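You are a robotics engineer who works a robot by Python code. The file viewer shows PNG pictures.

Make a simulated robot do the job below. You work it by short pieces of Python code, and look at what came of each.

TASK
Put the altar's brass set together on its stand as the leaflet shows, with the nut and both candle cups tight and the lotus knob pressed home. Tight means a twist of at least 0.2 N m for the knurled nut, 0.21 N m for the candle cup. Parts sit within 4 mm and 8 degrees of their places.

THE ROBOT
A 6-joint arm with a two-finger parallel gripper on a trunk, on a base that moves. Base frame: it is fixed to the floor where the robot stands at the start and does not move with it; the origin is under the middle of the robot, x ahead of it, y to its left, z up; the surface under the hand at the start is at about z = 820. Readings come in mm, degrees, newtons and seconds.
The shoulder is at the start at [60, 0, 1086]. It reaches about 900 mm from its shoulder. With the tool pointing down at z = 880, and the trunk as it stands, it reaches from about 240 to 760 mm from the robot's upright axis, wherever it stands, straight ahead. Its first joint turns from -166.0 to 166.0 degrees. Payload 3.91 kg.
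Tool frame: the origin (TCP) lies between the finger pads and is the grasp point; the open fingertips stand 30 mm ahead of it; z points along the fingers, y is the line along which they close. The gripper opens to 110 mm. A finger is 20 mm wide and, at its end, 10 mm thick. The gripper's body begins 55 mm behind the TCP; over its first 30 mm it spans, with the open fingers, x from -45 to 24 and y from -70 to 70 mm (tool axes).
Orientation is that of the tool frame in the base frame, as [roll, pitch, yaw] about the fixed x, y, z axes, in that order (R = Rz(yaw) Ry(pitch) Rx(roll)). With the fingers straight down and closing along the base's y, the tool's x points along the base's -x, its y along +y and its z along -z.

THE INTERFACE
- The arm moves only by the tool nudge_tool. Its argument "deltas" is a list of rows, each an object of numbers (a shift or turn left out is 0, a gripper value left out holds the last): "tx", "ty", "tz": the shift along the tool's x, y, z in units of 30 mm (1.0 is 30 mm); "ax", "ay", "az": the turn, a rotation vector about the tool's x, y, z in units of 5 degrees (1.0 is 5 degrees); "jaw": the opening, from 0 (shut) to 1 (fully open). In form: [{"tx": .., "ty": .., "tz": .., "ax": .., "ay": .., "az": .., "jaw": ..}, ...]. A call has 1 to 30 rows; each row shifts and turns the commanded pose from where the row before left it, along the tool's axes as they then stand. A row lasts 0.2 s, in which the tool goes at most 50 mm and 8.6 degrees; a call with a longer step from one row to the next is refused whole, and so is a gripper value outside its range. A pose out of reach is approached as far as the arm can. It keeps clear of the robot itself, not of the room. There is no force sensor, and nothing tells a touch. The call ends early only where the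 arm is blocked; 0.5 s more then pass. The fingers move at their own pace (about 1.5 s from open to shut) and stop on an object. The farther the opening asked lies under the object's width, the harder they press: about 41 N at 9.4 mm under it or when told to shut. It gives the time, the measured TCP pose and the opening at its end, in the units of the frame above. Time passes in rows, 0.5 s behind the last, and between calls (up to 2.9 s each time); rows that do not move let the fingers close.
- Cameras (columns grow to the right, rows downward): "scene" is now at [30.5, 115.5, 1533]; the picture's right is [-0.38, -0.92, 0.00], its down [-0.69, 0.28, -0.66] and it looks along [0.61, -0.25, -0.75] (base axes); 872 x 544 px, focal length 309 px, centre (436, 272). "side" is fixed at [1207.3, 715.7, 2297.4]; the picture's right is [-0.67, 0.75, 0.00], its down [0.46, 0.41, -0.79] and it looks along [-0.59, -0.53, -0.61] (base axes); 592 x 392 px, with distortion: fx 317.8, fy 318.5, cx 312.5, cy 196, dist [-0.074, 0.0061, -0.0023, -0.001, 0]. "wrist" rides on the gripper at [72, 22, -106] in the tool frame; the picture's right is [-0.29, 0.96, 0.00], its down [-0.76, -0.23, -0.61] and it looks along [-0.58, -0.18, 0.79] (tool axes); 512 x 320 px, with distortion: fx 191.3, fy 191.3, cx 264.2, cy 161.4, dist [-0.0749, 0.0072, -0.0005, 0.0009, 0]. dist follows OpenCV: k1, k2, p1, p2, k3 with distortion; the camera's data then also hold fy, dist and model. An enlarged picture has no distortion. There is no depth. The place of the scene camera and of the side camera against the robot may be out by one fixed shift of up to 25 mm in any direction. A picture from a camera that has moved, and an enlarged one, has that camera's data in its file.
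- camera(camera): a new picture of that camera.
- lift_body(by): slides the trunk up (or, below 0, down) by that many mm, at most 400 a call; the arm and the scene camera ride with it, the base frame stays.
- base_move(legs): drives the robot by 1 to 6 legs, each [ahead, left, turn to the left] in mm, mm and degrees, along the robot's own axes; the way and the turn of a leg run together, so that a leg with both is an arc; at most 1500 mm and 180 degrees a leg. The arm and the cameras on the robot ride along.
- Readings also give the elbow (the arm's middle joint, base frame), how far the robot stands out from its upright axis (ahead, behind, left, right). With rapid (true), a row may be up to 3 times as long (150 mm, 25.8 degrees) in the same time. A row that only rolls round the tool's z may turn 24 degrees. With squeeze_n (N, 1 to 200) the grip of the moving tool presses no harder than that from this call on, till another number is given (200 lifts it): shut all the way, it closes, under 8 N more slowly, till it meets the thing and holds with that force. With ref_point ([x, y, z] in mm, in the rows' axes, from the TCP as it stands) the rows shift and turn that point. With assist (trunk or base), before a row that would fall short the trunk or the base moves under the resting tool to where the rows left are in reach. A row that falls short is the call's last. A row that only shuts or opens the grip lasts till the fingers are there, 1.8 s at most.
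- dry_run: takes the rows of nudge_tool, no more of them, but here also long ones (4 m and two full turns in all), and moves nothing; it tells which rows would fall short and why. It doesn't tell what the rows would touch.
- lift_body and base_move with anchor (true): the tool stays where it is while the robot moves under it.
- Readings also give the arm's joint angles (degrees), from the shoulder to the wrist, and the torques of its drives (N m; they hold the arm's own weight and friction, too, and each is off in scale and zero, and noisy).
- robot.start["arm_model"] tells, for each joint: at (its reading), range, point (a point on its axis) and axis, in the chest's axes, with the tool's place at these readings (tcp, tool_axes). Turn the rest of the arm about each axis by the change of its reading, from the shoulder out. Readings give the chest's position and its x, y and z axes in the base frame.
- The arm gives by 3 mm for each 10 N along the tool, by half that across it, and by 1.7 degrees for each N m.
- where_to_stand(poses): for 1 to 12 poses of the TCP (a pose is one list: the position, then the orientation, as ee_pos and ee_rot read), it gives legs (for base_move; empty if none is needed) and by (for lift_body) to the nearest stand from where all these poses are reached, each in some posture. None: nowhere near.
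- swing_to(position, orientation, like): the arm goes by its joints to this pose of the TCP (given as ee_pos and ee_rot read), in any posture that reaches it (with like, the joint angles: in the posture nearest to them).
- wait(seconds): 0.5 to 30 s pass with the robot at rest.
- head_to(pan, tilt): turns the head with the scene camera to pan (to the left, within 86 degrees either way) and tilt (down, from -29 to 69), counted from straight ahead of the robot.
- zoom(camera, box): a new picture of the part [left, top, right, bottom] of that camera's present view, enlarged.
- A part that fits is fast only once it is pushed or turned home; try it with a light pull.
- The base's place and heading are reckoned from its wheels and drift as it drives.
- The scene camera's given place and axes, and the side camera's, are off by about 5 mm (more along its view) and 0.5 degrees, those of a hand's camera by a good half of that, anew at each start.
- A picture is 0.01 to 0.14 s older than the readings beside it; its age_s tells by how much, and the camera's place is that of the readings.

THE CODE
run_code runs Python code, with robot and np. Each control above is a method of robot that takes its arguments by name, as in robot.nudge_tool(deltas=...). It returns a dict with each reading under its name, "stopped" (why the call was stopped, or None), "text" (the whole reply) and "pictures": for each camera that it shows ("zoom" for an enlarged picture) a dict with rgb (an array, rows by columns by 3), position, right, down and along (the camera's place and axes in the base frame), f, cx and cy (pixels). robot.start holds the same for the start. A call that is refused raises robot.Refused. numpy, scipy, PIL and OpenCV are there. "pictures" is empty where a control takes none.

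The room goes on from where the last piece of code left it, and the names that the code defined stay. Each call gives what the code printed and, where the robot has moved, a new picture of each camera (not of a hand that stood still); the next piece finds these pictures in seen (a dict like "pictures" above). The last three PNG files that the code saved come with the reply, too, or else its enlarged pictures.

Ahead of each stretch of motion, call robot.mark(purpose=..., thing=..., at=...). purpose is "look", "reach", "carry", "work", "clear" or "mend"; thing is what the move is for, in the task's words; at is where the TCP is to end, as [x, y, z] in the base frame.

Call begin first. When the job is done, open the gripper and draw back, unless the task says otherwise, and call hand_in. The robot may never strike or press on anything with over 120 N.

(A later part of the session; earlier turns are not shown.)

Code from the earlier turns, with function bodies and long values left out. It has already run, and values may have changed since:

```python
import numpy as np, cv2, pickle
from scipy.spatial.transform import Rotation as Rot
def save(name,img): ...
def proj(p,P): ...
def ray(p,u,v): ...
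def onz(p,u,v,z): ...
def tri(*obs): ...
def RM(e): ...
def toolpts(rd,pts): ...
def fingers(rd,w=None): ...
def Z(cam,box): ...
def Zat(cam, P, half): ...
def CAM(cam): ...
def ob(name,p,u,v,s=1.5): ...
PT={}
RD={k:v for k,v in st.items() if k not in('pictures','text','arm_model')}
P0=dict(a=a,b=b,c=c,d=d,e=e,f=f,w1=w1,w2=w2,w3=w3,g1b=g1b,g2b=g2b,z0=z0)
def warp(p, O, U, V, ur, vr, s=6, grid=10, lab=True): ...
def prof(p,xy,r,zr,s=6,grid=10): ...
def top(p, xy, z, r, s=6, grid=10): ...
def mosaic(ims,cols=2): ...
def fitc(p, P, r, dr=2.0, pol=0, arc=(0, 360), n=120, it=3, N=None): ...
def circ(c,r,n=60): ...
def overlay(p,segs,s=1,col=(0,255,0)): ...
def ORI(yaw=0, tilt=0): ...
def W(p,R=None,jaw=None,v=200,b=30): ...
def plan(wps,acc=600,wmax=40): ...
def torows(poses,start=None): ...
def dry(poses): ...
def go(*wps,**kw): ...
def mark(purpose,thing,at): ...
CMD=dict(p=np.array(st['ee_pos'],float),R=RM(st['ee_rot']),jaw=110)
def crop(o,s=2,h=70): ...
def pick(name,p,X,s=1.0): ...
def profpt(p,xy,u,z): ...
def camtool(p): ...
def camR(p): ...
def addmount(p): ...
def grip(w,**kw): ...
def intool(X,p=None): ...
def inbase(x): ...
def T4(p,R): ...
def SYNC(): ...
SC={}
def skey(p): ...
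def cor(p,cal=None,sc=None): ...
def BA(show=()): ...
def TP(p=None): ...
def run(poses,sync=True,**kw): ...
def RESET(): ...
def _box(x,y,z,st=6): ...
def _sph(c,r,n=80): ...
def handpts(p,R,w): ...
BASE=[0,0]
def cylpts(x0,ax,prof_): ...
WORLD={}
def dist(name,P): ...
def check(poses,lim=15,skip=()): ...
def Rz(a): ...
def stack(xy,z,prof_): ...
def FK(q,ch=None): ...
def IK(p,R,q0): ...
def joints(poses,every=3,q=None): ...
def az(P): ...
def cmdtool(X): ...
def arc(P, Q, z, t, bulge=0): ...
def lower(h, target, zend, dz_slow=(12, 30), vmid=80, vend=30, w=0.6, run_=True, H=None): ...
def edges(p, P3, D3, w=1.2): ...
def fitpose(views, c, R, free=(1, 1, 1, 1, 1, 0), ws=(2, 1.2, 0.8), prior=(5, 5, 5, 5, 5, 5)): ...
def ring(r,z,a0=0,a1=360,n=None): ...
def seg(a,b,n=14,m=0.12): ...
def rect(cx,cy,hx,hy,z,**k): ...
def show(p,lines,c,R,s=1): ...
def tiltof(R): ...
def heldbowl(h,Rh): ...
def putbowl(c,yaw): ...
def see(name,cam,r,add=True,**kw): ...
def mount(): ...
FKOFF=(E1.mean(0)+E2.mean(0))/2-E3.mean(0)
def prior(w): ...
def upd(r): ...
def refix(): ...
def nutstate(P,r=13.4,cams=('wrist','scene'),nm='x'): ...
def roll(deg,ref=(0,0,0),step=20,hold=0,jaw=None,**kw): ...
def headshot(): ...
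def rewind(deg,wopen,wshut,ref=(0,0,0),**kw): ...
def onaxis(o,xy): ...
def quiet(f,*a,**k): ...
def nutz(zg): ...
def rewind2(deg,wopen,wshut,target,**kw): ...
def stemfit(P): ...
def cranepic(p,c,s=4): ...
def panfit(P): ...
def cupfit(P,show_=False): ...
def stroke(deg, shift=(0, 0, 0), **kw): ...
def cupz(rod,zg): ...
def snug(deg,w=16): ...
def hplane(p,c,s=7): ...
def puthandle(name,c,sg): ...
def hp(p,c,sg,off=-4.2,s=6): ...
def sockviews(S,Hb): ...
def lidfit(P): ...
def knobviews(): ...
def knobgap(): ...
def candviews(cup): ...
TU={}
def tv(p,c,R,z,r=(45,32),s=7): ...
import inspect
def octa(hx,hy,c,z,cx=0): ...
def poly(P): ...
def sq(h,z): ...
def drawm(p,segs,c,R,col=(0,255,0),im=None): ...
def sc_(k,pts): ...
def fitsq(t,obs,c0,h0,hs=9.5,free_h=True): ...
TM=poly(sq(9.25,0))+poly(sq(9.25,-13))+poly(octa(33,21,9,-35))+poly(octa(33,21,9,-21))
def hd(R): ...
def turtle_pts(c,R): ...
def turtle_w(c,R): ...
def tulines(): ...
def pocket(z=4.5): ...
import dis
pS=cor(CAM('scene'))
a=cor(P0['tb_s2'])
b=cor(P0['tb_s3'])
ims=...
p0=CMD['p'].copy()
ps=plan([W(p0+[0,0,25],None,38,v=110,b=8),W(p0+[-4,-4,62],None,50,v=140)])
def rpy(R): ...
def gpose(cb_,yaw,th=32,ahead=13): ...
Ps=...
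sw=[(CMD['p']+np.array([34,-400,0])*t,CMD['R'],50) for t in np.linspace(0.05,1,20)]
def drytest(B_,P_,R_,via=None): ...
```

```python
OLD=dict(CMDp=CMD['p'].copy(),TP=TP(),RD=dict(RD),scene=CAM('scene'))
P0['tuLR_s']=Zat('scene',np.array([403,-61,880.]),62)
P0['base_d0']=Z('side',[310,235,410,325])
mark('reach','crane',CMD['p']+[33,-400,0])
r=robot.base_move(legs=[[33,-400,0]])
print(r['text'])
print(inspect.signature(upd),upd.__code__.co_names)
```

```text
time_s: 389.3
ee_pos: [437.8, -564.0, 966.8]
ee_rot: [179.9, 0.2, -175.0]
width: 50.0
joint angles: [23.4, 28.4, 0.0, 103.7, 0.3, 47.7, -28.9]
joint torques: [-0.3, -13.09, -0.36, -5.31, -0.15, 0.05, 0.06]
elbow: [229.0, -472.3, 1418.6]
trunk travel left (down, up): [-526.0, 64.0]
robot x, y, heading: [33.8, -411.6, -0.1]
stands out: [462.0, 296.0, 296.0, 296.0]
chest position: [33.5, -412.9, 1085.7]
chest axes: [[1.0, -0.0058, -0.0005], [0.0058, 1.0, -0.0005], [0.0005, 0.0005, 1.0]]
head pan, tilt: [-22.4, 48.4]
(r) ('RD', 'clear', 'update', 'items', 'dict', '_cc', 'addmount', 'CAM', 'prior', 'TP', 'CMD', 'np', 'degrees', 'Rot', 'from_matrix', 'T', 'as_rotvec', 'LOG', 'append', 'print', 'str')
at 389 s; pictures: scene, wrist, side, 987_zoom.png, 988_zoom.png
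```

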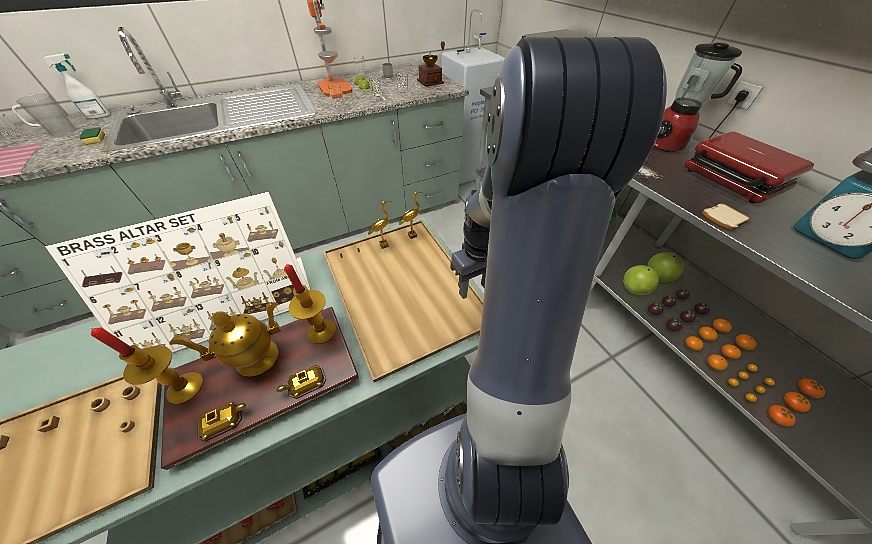

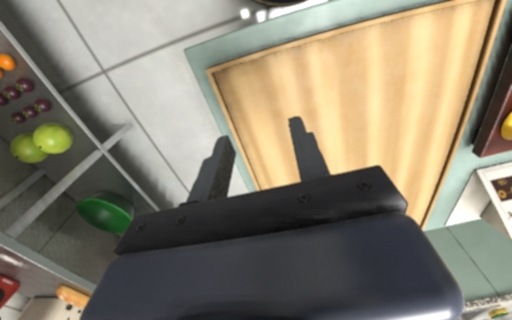

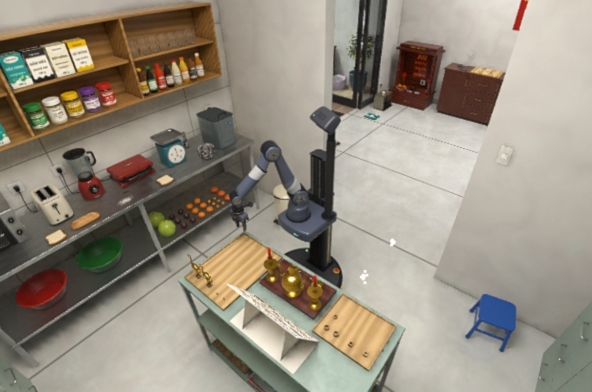

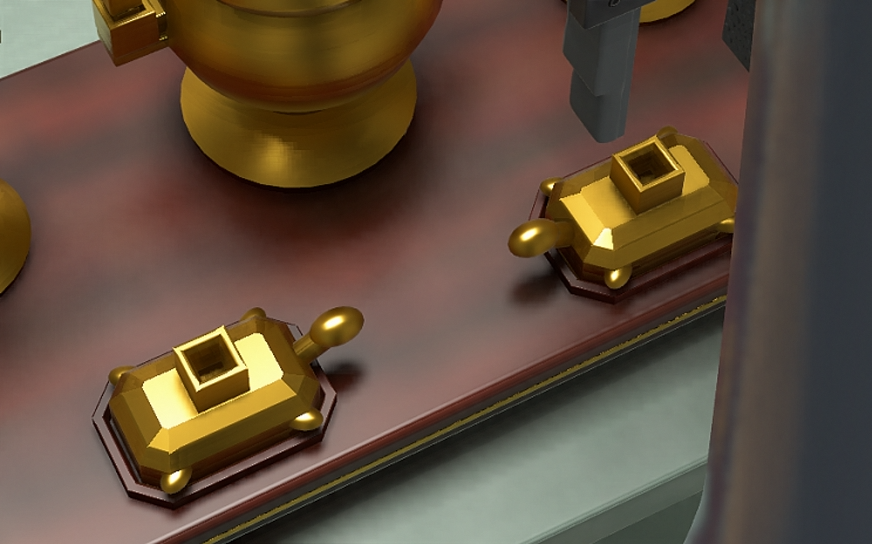

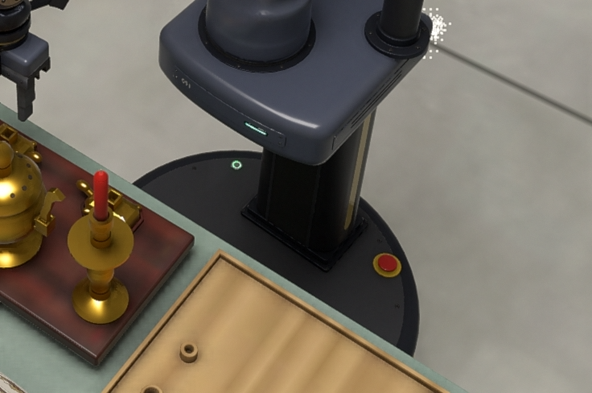

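```python
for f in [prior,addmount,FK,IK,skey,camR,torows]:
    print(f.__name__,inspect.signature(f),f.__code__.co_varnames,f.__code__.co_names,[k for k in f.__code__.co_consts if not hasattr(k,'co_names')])
def src(f):
    out=[]
    for i in dis.get_instructions(f):
        if i.opname in ('RESUME','PUSH_NULL','CACHE','PRECALL'): continue
        out.append(f"{i.opname.replace('LOAD_','L').replace('STORE_','S')}:{i.argrepr}" if i.argrepr else i.opname.replace('LOAD_','L'))
    return ' '.join(out)
print(src(prior)); print(); print(src(FK)); print(); print(src(upd)); print(); print(src(cor)); print(); print(src(TP))
```

```text
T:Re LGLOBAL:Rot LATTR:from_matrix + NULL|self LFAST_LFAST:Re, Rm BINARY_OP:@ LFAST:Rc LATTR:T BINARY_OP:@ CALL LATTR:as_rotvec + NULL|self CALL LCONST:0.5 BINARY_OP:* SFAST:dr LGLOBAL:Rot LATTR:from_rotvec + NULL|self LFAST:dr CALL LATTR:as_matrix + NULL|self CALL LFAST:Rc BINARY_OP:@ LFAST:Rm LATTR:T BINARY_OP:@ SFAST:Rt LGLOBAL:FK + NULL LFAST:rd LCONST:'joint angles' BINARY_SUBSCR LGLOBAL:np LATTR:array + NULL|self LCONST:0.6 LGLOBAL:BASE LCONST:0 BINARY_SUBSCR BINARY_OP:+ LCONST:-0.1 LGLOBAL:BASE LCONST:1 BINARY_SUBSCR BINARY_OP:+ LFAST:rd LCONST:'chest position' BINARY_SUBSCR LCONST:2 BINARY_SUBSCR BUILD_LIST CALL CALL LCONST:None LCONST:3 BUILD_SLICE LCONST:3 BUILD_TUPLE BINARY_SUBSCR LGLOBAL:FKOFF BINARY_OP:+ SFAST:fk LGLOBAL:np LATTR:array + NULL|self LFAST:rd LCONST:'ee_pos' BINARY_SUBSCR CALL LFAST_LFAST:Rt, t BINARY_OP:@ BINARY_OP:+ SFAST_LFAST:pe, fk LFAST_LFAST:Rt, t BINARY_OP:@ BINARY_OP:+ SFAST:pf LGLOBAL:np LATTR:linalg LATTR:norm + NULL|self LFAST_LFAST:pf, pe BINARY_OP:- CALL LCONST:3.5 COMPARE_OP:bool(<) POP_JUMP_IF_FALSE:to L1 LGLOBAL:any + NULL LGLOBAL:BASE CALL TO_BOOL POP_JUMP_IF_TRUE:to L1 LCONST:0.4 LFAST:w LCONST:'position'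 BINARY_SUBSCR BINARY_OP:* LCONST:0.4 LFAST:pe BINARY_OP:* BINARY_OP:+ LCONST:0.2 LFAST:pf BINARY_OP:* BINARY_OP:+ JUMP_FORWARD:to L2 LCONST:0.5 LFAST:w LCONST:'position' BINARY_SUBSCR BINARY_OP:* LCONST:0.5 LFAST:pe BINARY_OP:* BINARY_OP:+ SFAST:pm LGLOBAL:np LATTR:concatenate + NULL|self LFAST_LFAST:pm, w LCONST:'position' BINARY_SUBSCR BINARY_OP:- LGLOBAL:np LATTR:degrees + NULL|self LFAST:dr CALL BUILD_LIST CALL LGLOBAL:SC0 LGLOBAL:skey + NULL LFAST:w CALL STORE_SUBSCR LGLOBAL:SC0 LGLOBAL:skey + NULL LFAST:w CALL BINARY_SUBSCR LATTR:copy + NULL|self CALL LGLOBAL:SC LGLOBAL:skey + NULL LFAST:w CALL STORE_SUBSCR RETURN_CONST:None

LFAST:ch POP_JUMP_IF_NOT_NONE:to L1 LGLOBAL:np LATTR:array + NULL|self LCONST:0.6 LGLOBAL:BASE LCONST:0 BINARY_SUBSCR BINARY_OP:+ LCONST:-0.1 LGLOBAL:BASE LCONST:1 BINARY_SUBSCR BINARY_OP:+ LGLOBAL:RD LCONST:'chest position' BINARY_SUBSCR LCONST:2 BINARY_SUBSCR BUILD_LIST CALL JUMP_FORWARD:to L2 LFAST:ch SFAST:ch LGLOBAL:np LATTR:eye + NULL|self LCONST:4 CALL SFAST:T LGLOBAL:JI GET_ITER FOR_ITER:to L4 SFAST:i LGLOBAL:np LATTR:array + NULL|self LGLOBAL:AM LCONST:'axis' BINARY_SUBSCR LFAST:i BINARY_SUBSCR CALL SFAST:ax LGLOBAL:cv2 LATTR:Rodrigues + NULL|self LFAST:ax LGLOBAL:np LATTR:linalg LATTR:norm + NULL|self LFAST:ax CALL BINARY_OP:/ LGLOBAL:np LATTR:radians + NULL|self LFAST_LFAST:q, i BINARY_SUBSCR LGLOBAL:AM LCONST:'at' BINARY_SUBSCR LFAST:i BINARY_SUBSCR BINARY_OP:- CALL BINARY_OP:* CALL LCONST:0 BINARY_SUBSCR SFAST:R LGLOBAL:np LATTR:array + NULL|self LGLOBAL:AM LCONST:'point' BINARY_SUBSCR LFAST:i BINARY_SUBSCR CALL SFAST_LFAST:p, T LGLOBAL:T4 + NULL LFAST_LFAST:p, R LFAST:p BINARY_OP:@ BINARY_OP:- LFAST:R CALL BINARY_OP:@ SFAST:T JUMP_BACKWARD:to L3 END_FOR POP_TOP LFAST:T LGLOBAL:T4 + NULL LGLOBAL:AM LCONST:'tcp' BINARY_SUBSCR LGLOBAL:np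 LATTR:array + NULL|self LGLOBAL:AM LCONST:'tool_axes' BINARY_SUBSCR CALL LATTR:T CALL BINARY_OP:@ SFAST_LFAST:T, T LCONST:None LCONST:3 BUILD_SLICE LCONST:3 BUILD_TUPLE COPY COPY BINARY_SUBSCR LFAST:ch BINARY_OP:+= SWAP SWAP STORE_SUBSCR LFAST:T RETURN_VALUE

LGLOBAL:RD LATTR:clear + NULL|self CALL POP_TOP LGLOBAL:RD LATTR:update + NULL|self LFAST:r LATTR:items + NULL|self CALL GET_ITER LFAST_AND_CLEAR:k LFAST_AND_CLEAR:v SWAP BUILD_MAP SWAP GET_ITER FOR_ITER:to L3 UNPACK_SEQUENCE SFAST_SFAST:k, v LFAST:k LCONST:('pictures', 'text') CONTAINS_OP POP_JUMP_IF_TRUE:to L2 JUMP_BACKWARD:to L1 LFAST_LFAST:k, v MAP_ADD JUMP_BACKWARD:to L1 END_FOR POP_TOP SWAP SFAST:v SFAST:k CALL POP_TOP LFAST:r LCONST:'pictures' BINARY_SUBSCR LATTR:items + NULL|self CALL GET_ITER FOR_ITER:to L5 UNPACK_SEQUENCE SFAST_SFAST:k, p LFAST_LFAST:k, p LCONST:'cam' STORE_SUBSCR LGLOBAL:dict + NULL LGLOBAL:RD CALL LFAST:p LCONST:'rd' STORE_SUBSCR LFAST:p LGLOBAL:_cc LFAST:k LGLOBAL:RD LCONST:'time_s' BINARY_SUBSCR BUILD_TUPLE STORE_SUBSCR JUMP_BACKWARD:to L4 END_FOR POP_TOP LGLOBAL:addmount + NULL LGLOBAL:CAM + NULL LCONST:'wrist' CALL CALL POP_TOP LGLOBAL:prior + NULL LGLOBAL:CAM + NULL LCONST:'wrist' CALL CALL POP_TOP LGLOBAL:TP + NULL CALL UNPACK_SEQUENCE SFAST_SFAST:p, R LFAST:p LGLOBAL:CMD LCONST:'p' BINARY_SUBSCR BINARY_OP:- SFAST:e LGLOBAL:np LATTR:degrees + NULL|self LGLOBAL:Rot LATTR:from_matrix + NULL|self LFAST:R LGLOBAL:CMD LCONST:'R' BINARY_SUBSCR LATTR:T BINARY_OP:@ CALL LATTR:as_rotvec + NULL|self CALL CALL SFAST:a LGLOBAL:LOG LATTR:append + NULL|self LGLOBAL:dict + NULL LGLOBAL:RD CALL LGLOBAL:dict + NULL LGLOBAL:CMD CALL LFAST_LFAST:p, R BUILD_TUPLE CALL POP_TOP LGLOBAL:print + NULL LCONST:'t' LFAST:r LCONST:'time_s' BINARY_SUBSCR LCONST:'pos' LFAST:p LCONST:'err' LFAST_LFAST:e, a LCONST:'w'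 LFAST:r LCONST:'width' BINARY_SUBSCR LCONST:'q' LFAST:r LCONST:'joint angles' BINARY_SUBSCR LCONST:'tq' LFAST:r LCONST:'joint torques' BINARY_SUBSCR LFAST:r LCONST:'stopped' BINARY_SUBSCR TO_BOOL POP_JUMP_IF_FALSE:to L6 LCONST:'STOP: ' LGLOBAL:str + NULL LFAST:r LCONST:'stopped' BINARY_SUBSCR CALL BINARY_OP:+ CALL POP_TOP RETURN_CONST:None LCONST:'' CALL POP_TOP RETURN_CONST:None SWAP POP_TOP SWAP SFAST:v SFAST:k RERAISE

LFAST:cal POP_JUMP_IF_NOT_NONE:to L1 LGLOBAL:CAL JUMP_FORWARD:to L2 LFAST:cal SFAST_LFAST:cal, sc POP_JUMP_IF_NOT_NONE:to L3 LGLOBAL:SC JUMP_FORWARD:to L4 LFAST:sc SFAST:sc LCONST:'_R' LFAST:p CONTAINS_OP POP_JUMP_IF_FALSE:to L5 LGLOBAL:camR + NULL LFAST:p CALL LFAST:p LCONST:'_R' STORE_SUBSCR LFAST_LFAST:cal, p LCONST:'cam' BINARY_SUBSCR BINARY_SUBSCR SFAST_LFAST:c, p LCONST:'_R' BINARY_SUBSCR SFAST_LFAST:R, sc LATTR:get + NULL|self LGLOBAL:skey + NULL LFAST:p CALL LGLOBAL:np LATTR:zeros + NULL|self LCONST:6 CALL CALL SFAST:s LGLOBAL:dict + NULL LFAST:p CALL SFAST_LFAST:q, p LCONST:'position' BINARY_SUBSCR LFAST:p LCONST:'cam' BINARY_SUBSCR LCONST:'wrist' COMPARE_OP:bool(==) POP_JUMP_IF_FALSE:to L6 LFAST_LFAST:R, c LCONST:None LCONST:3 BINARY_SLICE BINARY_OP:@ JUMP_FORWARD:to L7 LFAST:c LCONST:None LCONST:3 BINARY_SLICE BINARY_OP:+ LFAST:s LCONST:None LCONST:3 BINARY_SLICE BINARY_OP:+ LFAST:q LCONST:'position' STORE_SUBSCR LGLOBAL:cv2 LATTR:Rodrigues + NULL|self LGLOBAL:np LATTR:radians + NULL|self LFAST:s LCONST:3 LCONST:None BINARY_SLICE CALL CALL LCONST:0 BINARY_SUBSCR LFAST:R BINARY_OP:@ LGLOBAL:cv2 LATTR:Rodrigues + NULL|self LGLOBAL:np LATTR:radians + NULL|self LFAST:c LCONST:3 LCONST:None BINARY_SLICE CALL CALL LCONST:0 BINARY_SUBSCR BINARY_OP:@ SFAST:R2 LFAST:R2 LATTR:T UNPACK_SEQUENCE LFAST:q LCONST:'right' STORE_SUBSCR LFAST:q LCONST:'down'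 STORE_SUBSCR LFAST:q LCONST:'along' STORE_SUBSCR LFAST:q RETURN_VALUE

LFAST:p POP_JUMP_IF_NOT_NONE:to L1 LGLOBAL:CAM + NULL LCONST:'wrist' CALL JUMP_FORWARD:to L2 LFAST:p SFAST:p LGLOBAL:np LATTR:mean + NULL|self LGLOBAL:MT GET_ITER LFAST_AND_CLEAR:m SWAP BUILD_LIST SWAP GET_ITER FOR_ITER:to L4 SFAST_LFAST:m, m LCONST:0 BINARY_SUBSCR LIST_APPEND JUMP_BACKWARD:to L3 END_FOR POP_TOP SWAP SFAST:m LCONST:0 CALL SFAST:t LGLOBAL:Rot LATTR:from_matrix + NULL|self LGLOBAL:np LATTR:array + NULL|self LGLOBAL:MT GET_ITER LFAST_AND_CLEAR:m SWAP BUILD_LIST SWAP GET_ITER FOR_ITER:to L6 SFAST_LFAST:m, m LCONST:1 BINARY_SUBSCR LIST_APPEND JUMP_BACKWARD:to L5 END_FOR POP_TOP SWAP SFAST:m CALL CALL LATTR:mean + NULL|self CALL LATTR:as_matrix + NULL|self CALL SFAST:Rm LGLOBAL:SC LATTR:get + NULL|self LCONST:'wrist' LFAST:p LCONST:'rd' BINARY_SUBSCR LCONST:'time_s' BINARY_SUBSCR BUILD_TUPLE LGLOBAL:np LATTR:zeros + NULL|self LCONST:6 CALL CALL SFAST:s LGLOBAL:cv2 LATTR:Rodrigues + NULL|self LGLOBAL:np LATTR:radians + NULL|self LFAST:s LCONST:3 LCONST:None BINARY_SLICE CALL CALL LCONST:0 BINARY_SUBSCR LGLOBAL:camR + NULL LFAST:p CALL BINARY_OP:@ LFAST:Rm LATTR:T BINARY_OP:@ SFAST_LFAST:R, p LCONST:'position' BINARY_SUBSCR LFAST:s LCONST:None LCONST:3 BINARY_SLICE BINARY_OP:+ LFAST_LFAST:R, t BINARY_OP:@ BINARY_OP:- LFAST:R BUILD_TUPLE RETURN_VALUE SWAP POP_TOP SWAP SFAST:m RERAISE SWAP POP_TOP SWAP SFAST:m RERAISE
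at 389 s; pictures: none, as the robot has not moved
```

```python
BASE[:]=[32.8,-414.0]
CMD['p']=CMD['p']+np.array([32.2,-415.6,0])
upd(r); RESET(); print(CMD, TP())
print('FK',FK(RD['joint angles'])[:3,3]+FKOFF)
s0,s1=OLD['scene'],CAM('scene')
print(s0['position'],s1['position'],s0['along'],s1['along'], skey(s0) in SC, skey(s1))
P0['L_s2']=Zat('scene',TU['L'][0]+[0,0,-10],45); P0['R_s2']=Zat('scene',TU['R'][0]+[0,0,-10],45)
P0['cr_sc4']=Zat('scene',np.array([787,-475,915.]),66)
save('m1.png',mosaic([drawm(cor(P0['L_s2']),TM,*TU['L']),drawm(cor(P0['R_s2']),TM,*TU['R'])],1))
save('m2.png',cv2.resize(P0['cr_sc4']['rgb'],None,fx=1.5,fy=1.5,interpolation=cv2.INTER_CUBIC))
im=drawm(cor(P0['tuLR_s']),TM,*TU['L']); save('m3.png',drawm(cor(P0['tuLR_s']),TM,*TU['R'],im=im))
```

```text
t 389.3 pos [ 437.51 -563.89  967.19] err [-0.54  1.17 -1.49] [ 0.07 -0.14 -0.12] w 50.0 q [23.4, 28.4, 0.0, 103.7, 0.3, 47.7, -28.9] tq [-0.3, -13.09, -0.36, -5.31, -0.15, 0.05, 0.06] 
{'p': array([ 437.51, -563.89,  967.19]), 'R': array([[-1.  , -0.09,  0.  ],
       [-0.09,  1.  ,  0.  ],
       [-0.  ,  0.  , -1.  ]]), 'jaw': np.float64(50.0)} (array([ 437.51, -563.89,  967.19]), array([[-1.  , -0.09,  0.  ],
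       [-0.09,  1.  ,  0.  ],
       [-0.  ,  0.  , -1.  ]]))
FK [ 439.4  -562.66  967.19]
[  30.8  115.9 1533. ] [  64.4 -296.8 1532.9] [ 0.61 -0.25 -0.75] [ 0.61 -0.26 -0.75] False ('scene', 389.3)
at 389 s; pictures: m1.png, m2.png, m3.png
```

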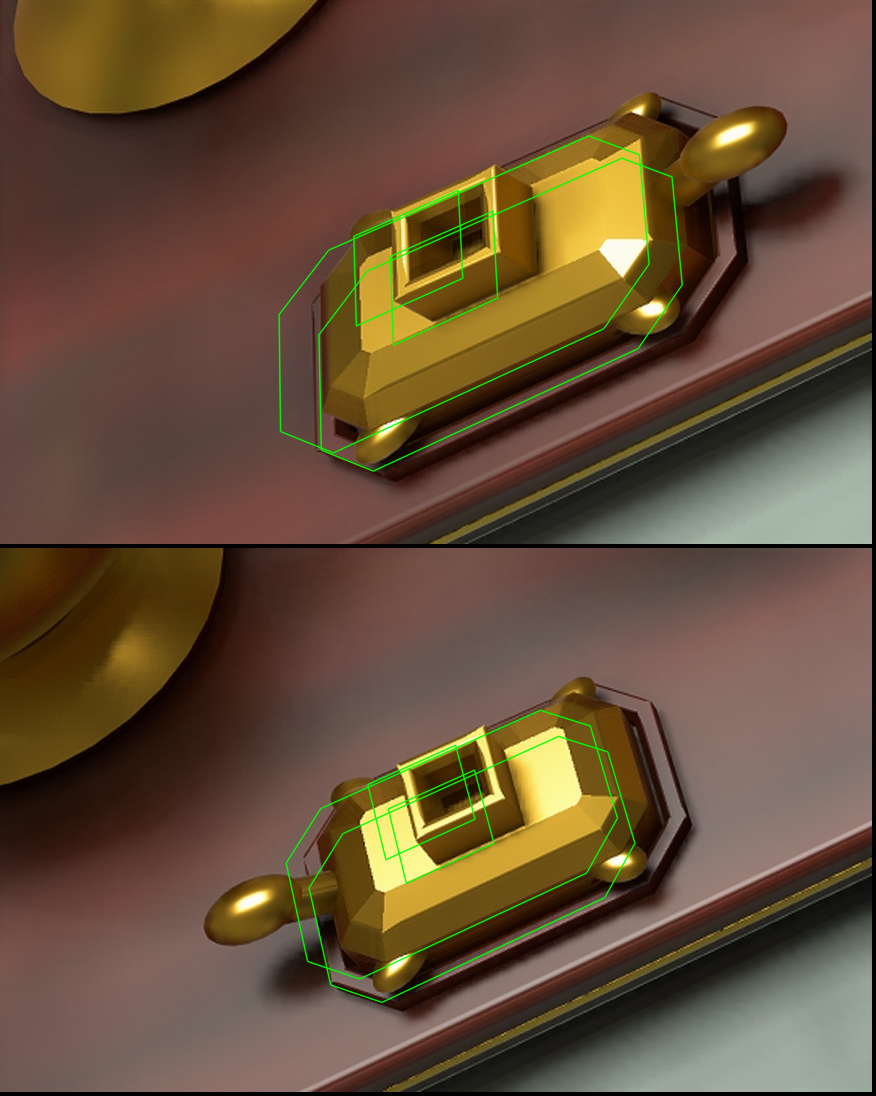

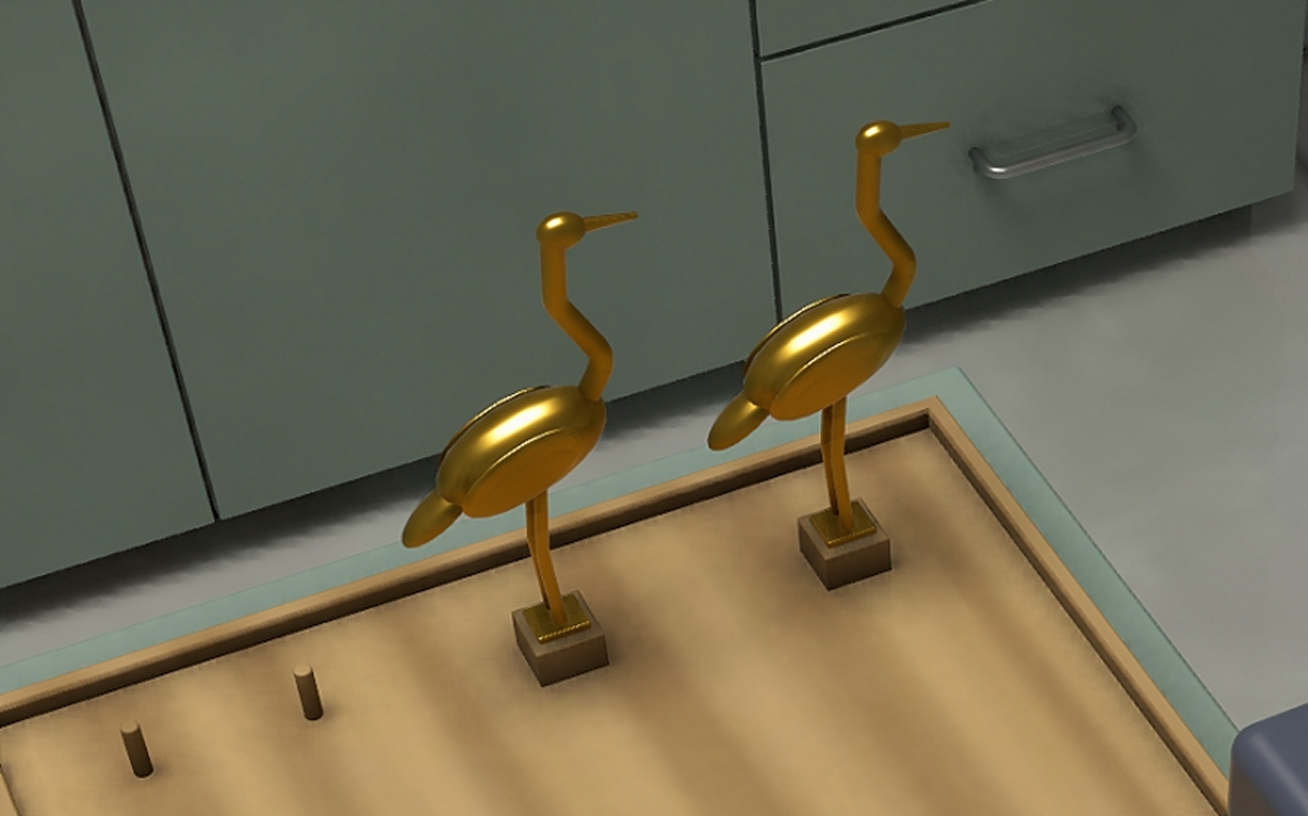

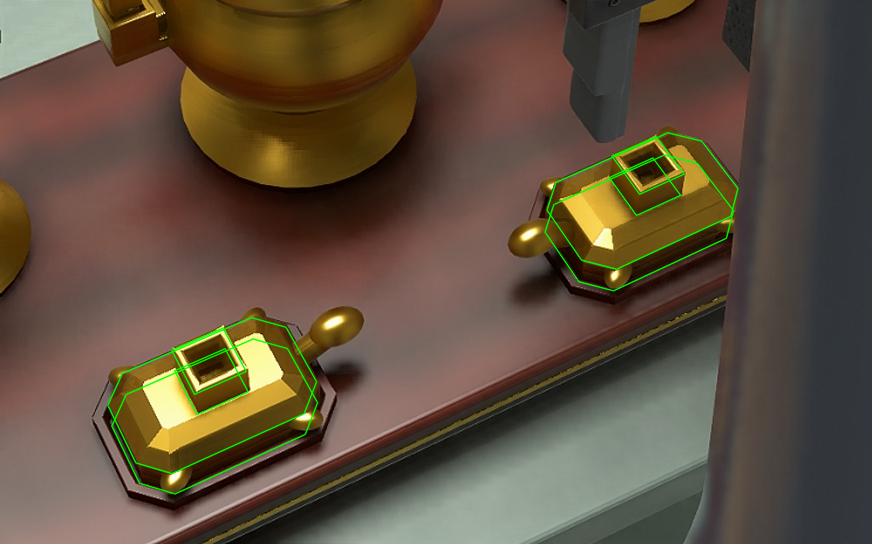

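```python
def pts_on(p,uv,z,s=1):
    pc=cor(p); return np.array([np.ravel(onz(pc,(u+0.5)/s-0.5,(v+0.5)/s-0.5,z)) for u,v in uv])
Ln=pts_on(P0['L_s2'],[(390,211),(496,165),(499,252),(395,300)],888.9); Rn_=pts_on(P0['R_s2'],[(397,217),(486,178),(505,251),(414,290)],888.9)
Lo=pts_on(P0['tuLR_s'],[(173,347),(224,326),(246,369),(195,390)],888.9); Ro=pts_on(P0['tuLR_s'],[(612,154),(657,136),(685,170),(639,192)],888.9)
print('L new',Ln.mean(0),'old scene',Lo.mean(0),'TU',TU['L'][0]); print('R new',Rn_.mean(0),'old scene',Ro.mean(0),'TU',TU['R'][0])
def sqang(X): return np.mean([(np.degrees(np.arctan2(*(X[(i+1)%4]-X[i])[[1,0]]))+45)%90-45 for i in range(4)])
print(sqang(Ln),sqang(Rn_),sqang(Lo),sqang(Ro))
bk=pts_on(P0['cr_sc4'],[(637,215),(949,125)],985.1,1.5); print('beaks',bk,bk-np.array([PT['beak1'][:3],PT['beak2'][:3]]))
for z in (843,846):
  for uv in ([(523,610),(574,595),(591,624),(540,640)],[(811,517),(858,501),(877,529),(828,545)],[(512,612),(579,591),(606,636),(537,657)],[(797,517),(861,498),(890,540),(825,560)]):
    X=pts_on(P0['cr_sc4'],uv,z,1.5); print(z,X.mean(0),[round(np.linalg.norm(X[i]-X[(i+1)%4]),1) for i in range(4)],round(sqang(X),1))
print('holder bottom',pts_on(P0['cr_sc4'],[(541,686),(608,665),(828,589),(891,570)],828,1.5))
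print('holder top near',pts_on(P0['cr_sc4'],[(537,657),(606,636),(825,560),(890,540)],841,1.5))
print('pegs',pts_on(P0['cr_sc4'],[(144,770),(313,713)],828,1.5))
```

```text
L new [397.33  17.57 888.9 ] old scene [395.82  23.43 888.9 ] TU [395.02  24.11 888.92]
R new [ 412.15 -151.72  888.9 ] old scene [ 410.74 -145.88  888.9 ] TU [ 410.16 -145.29  888.91]
4.916177297429616 4.415891268749995 3.6696372001999844 5.373760195466458
beaks [[ 787.16 -477.23  985.1 ]
 [ 794.01 -576.77  985.1 ]] [[-0.01 -5.93 -0.02]
 [-0.06 -6.4  -0.02]]
843 [ 786.77 -434.8   843.  ] [np.float64(17.1), np.float64(15.3), np.float64(17.1), np.float64(15.6)] 2.9
843 [ 793.75 -534.88  843.  ] [np.float64(17.2), np.float64(15.6), np.float64(17.6), np.float64(15.2)] 3.4
843 [ 783.59 -434.34  843.  ] [np.float64(22.7), np.float64(23.7), np.float64(23.0), np.float64(23.3)] 3.1
843 [ 791.14 -533.83  843.  ] [np.float64(22.8), np.float64(23.4), np.float64(23.0), np.float64(23.6)] 2.7
846 [ 783.51 -434.21  846.  ] [np.float64(17.0), np.float64(15.2), np.float64(17.0), np.float64(15.6)] 2.9
846 [ 790.46 -533.85  846.  ] [np.float64(17.1), np.float64(15.5), np.float64(17.5), np.float64(15.2)] 3.4
846 [ 780.35 -433.75  846.  ] [np.float64(22.6), np.float64(23.6), np.float64(22.8), np.float64(23.2)] 3.1
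846 [ 787.87 -532.8   846.  ] [np.float64(22.7), np.float64(23.3), np.float64(22.9), np.float64(23.5)] 2.7
holder bottom [[ 774.   -423.72  828.  ]
 [ 774.93 -446.35  828.  ]
 [ 781.3  -523.98  828.  ]
 [ 781.9  -546.43  828.  ]]
holder top near [[ 773.62 -424.02  841.  ]
 [ 774.38 -447.03  841.  ]
 [ 781.13 -523.68  841.  ]
 [ 782.02 -546.72  841.  ]]
pegs [[ 786.09 -299.09  828.  ]
 [ 790.38 -353.63  828.  ]]
at 389 s; pictures: none, as the robot has not moved
```

```python
SH=np.array([1.5,-6.2,0])
def shiftw(e,s):
    if e[0]=='b': return ('b',e[1]+s,e[2],e[3])
    return ('c',e[1]+s[0],e[2]+s[1])+tuple(e[3:])
for k in list(WORLD): WORLD[k]=[shiftw(e,SH) for e in WORLD[k]]
SK={'L':np.array([397.0,17.7,888.9]),'R':np.array([412.0,-151.6,888.9])}
CR={1:(np.array([786.0,-434.6,840.7]),Rz(-86.3)),2:(np.array([793.2,-534.6,840.7]),Rz(-86.3))}
def rc(hx,hy,z): return np.array([[hx,hy,z],[-hx,hy,z],[-hx,-hy,z],[hx,-hy,z]],float)
def ell_outline(p,c,R,cen,ax,pitch,n=40):
    Rl=R@Rot.from_euler('y',-pitch,degrees=True).as_matrix(); C_=c+R@np.array(cen,float); A=Rl*np.array(ax)
    o=np.linalg.solve(A,p['position']-C_); d=np.linalg.norm(o); e=o/d
    a=np.cross(e,[0.3,0.5,0.8]); a/=np.linalg.norm(a); b=np.cross(e,a); r_=np.sqrt(1-1/d**2)
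    t=np.linspace(0,2*np.pi,n,endpoint=False)
    X=C_+(e/d+r_*(np.outer(np.cos(t),a)+np.outer(np.sin(t),b)))@A.T
    return X
CP=dict(bc=[-3.3,0,73],bax=[29,12,15],bp=20,wc=[-6,12,73],wax=[23,2,11],head=[22,0,144],beak=[42.6,0,143.5],ten=5.5,tl=11)
def drawcrane(p,c,R,holder=True,im=None,ten=False):
    pc=cor(p)
    segs=poly(rc(8.6,7.7,3))+poly(rc(8.6,7.7,0))+[(np.array(CP['head'],float),np.array(CP['beak'],float))]+[(np.array([0,v,3.]),np.array([-2.5,v,32.])) for v in (-4,4)]+[(np.array([-2.5,v,32.]),np.array([0,v,62.])) for v in (-4,4)]
    if ten: segs+=poly(sq(CP['ten'],-CP['tl']))+[(a,a+[0,0,CP['tl']]) for a in sq(CP['ten'],-CP['tl'])]
    im=drawm(pc,segs,c,R,im=im)
    if holder: im=drawm(pc,poly(sq(11.6,0))+poly(sq(11.6,-12.7)),c,R,(0,255,255),im)
    w=np.array(CP['wc'],float)
    for cen,ax,col in [(CP['bc'],CP['bax'],(0,255,0)),(w,CP['wax'],(255,0,255)),(w*[1,-1,1],CP['wax'],(255,0,255)),(CP['head'],[7,5.5,5.5],(0,255,0))]:
        im=drawm(pc,poly(ell_outline(pc,c,R,cen,ax,CP['bp'] if ax[0]>10 else 0)),np.zeros(3),np.eye(3),col,im)
    return im
im=drawcrane(P0['cr_sc4'],*CR[1]); im=drawcrane(P0['cr_sc4'],*CR[2],im=im); save('m1.png',cv2.resize(im[60:480,230:660],None,fx=2.3,fy=2.3))
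S_=np.array([0.5,-6.1,0])
im=drawcrane(P0['cr_si2'],CR[1][0]-S_,CR[1][1]); im=drawcrane(P0['cr_si2'],CR[2][0]-S_,CR[2][1],im=im); save('m2.png',cv2.resize(im,None,fx=2,fy=2))
im=drawcrane(P0['cr_w'],CR[1][0]-S_,CR[1][1]); im=drawcrane(P0['cr_w'],CR[2][0]-S_,CR[2][1],im=im); save('m3.png',cv2.resize(im,None,fx=2,fy=2))
```

```text
at 389 s; pictures: m1.png, m2.png, m3.png
```

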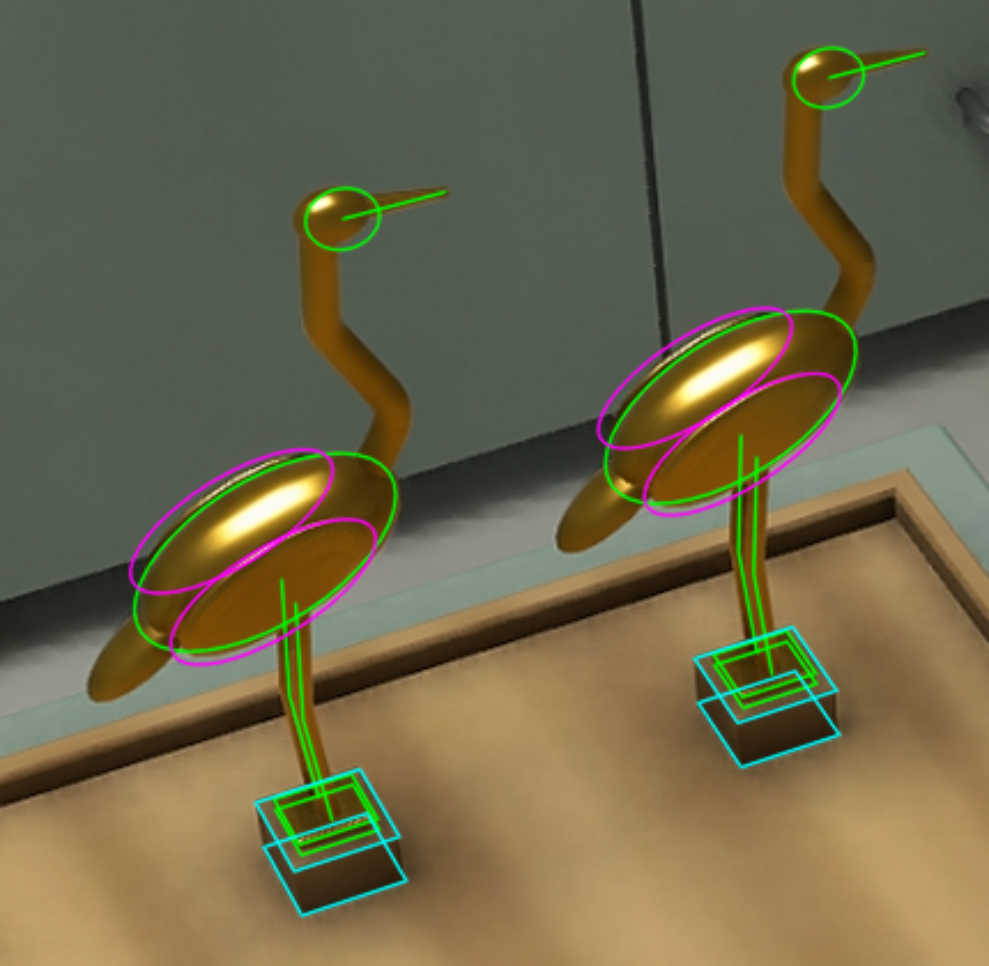

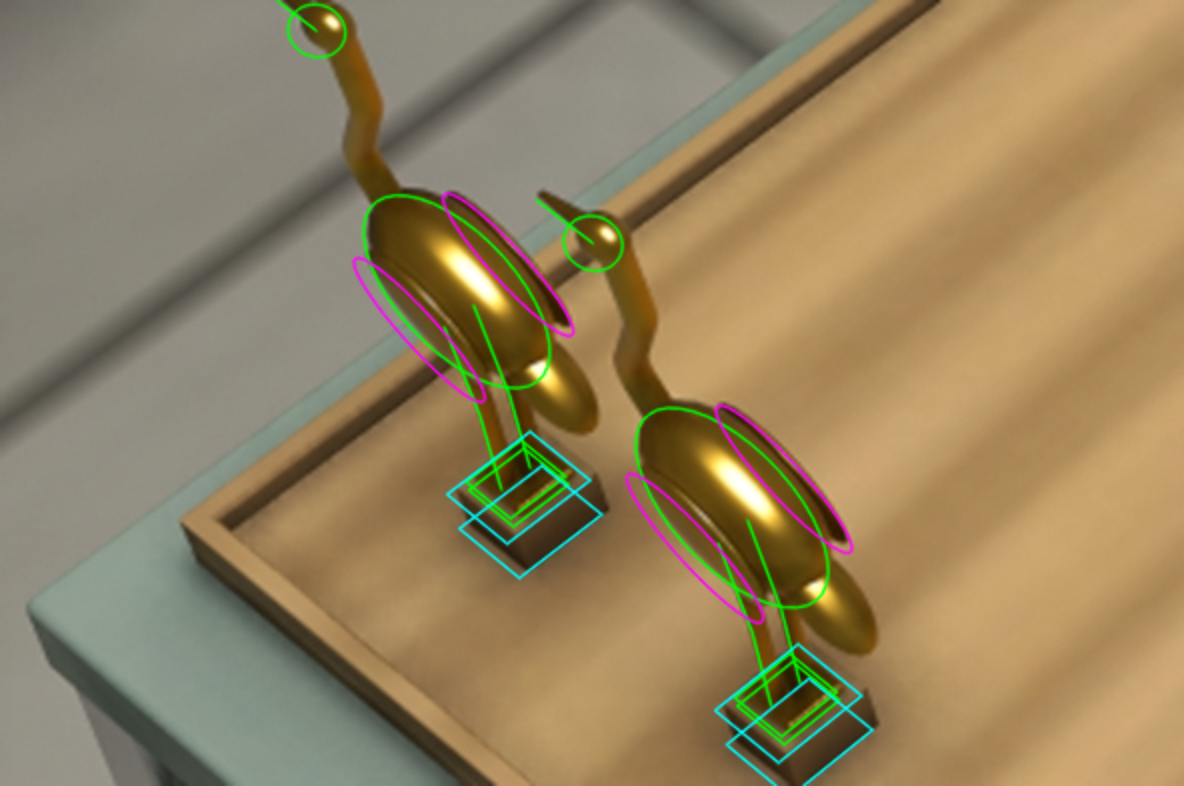

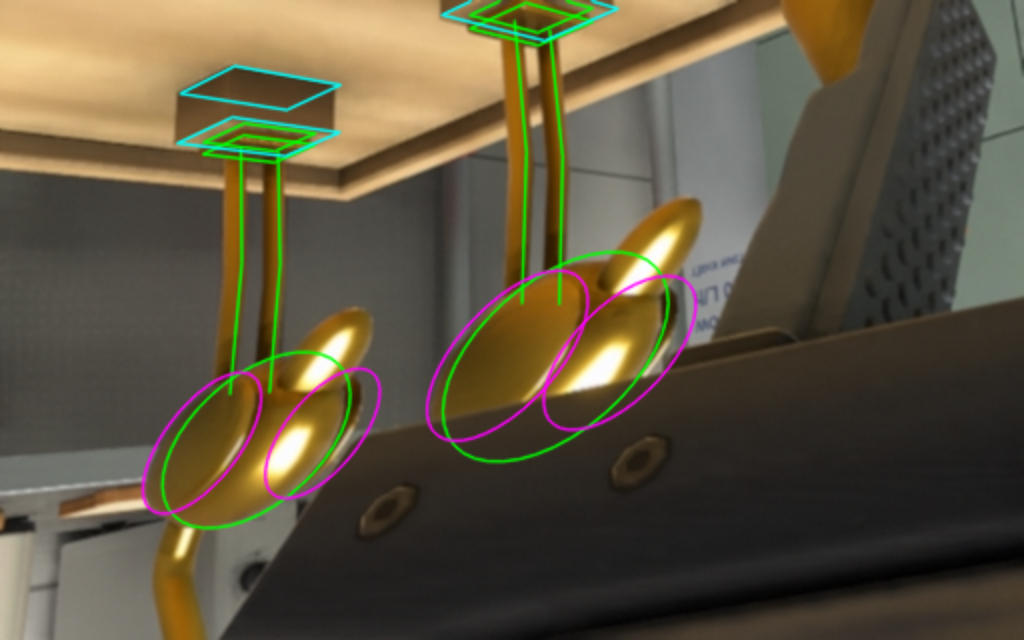

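```python
CP.update(wc=[-6,10.3,73.5],wax=[23,2,10],head=[20.8,0,144.5])
CR={1:(np.array([785.3,-434.5,841.2]),Rz(-86.3)),2:(np.array([792.5,-534.5,841.2]),Rz(-86.3))}
def crane_w(c,R,holder=False):
    Rb=R@Rot.from_euler('y',-20,degrees=True).as_matrix()
    L=[('b',c+R@np.array([-3.3,0,73]),Rb,np.array([29,13,15.])),('b',c+R@np.array([-36,0,57.]),R,np.array([11,5,9.])),
       ('b',c+R@np.array([22,0,113.]),R,np.array([10,4.5,32.])),('b',c+R@np.array([28,0,144.]),R,np.array([16,6,6.5])),('b',c+R@np.array([0,0,30.]),R,np.array([6,7,30.]))]
    return L
def crane_pts(c,R):
    L=[[u,v,z] for u in (-8.6,8.6) for v in (-7.7,7.7) for z in (0,3)]+[[u,v,-12] for u in (-6,6) for v in (-6,6)]+[[0,v,z] for v in (-6,6) for z in (15,30,45)]
    L+=[[-46,0,52],[-32,0,62],[-3,13,73],[-3,-13,73],[26,0,82],[31,0,98],[20,0,120],[21,0,151],[43,0,144],[33,0,144]]
    return c+np.array(L,float)@R.T
for i in (1,2):
    WORLD['crane%d'%i]=crane_w(*CR[i]); WORLD['holder%d'%i]=[('b',CR[i][0]+[0,0,-6.5],CR[i][1],np.array([11.6,11.6,6.5]))]
WORLD['pegs']=[('c',786.,-299.,3,828,850),('c',790.4,-353.6,3,828,850)]
TH=32
def cgrasp(c,R,ahead=13):
    R_=ORI(hd(R),TH); return c+R@np.array([-3.5,0,73])-R_[:,2]*ahead,R_
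G,RG=cgrasp(*CR[1]); pre=G-RG[:,2]*45; print(G,pre)
wps=[W([620,-440,1000],ORI(-45,17),52,v=220,b=80),W(pre+[-30,6,16],RG,52,v=160,b=20),W(pre,RG,52,v=90)]
ps=plan(wps); print(len(ps)); ck=check(ps,lim=30); joints(ps,2); dry(ps)
full=plan(wps[:2]+[W(pre,RG,52,v=90,b=5),W(G,RG,52,v=50,b=0),W(G+[0,0,30],RG,52,v=50)]); check(full[:-3]); joints(full[-8:],1,q=None) if False else None; dry(full);
```

```text
[ 784.63 -424.13  925.22] [ 783.09 -400.34  963.39]
15
clearance (of 15 rows): {('finger', 'crane1'): (16.4, 13)}
0 [ 22.  29. 103.   0.  47. -25.] 
2 [14. 30. 99. -2. 45. -0.] 
4 [ 6. 33. 92. -8. 46. 27.] 
6 [ -1.  39.  82. -16.  49.  53.] 
8 [ -6.  47.  69. -24.  58.  75.] 
10 [ -9.  58.  51. -29.  71.  92.] 
12 [-11.  73.  25. -32.  87.  99.] 
14 [-10.  83.   6. -32.  94.  95.] 
min [-11.  29.   6. -32.  45. -25.] max [ 22.  83. 103.   0.  94.  99.] step [ 4.  7. 13.  4.  8. 13.]
15 rows; every row is in reach
clearance (of 20 rows): {('finger', 'crane1'): (13.0, 19)}
23 rows; every row is in reach
at 389 s; pictures: scene, wrist, side
```

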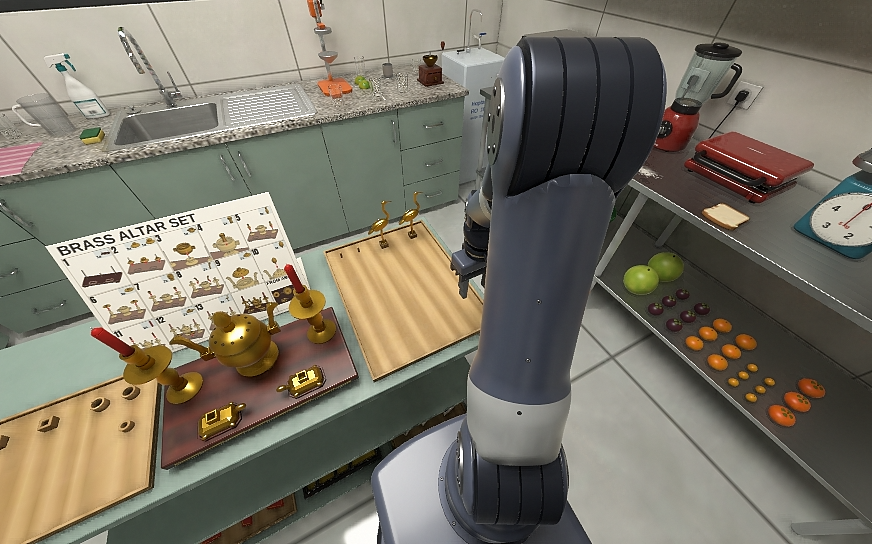

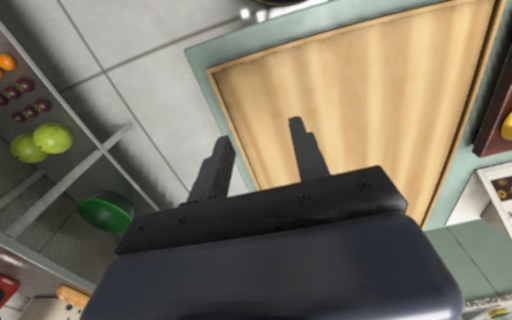

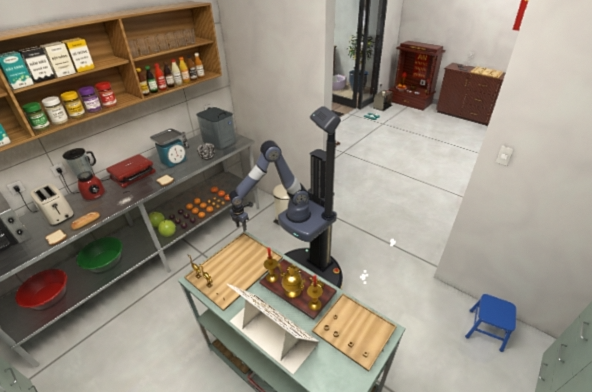

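```python
wps=[W([620,-440,1000],ORI(-45,17),52,v=220,b=80),W(pre+[-30,6,16],RG,52,v=130,b=20),W(pre,RG,52,v=60)]
ps=plan(wps); ck=check(ps,lim=20)
mark('reach','crane',G)
run(ps)
w=Zat('wrist',CR[1][0]+[0,0,45],85); P0['c1_pre']=w
save('m1.png',mosaic([cv2.resize(drawcrane(w,*CR[1]),None,fx=2,fy=2),cv2.resize(w['rgb'],None,fx=2,fy=2)],1))
```

```text
clearance (of 17 rows): {('finger', 'crane1'): (15.8, 15)}
t 393.2 pos [ 783.8  -398.78  962.92] err [ 0.71  1.55 -0.47] [0.06 0.26 0.03] w 51.8 q [-10.4, 82.9, 0.0, 5.8, -31.8, 94.6, 94.6] tq [-0.23, -26.69, -0.29, -7.86, -0.64, 0.12, 0.08]
at 393 s; pictures: scene, wrist, side, m1.png
```

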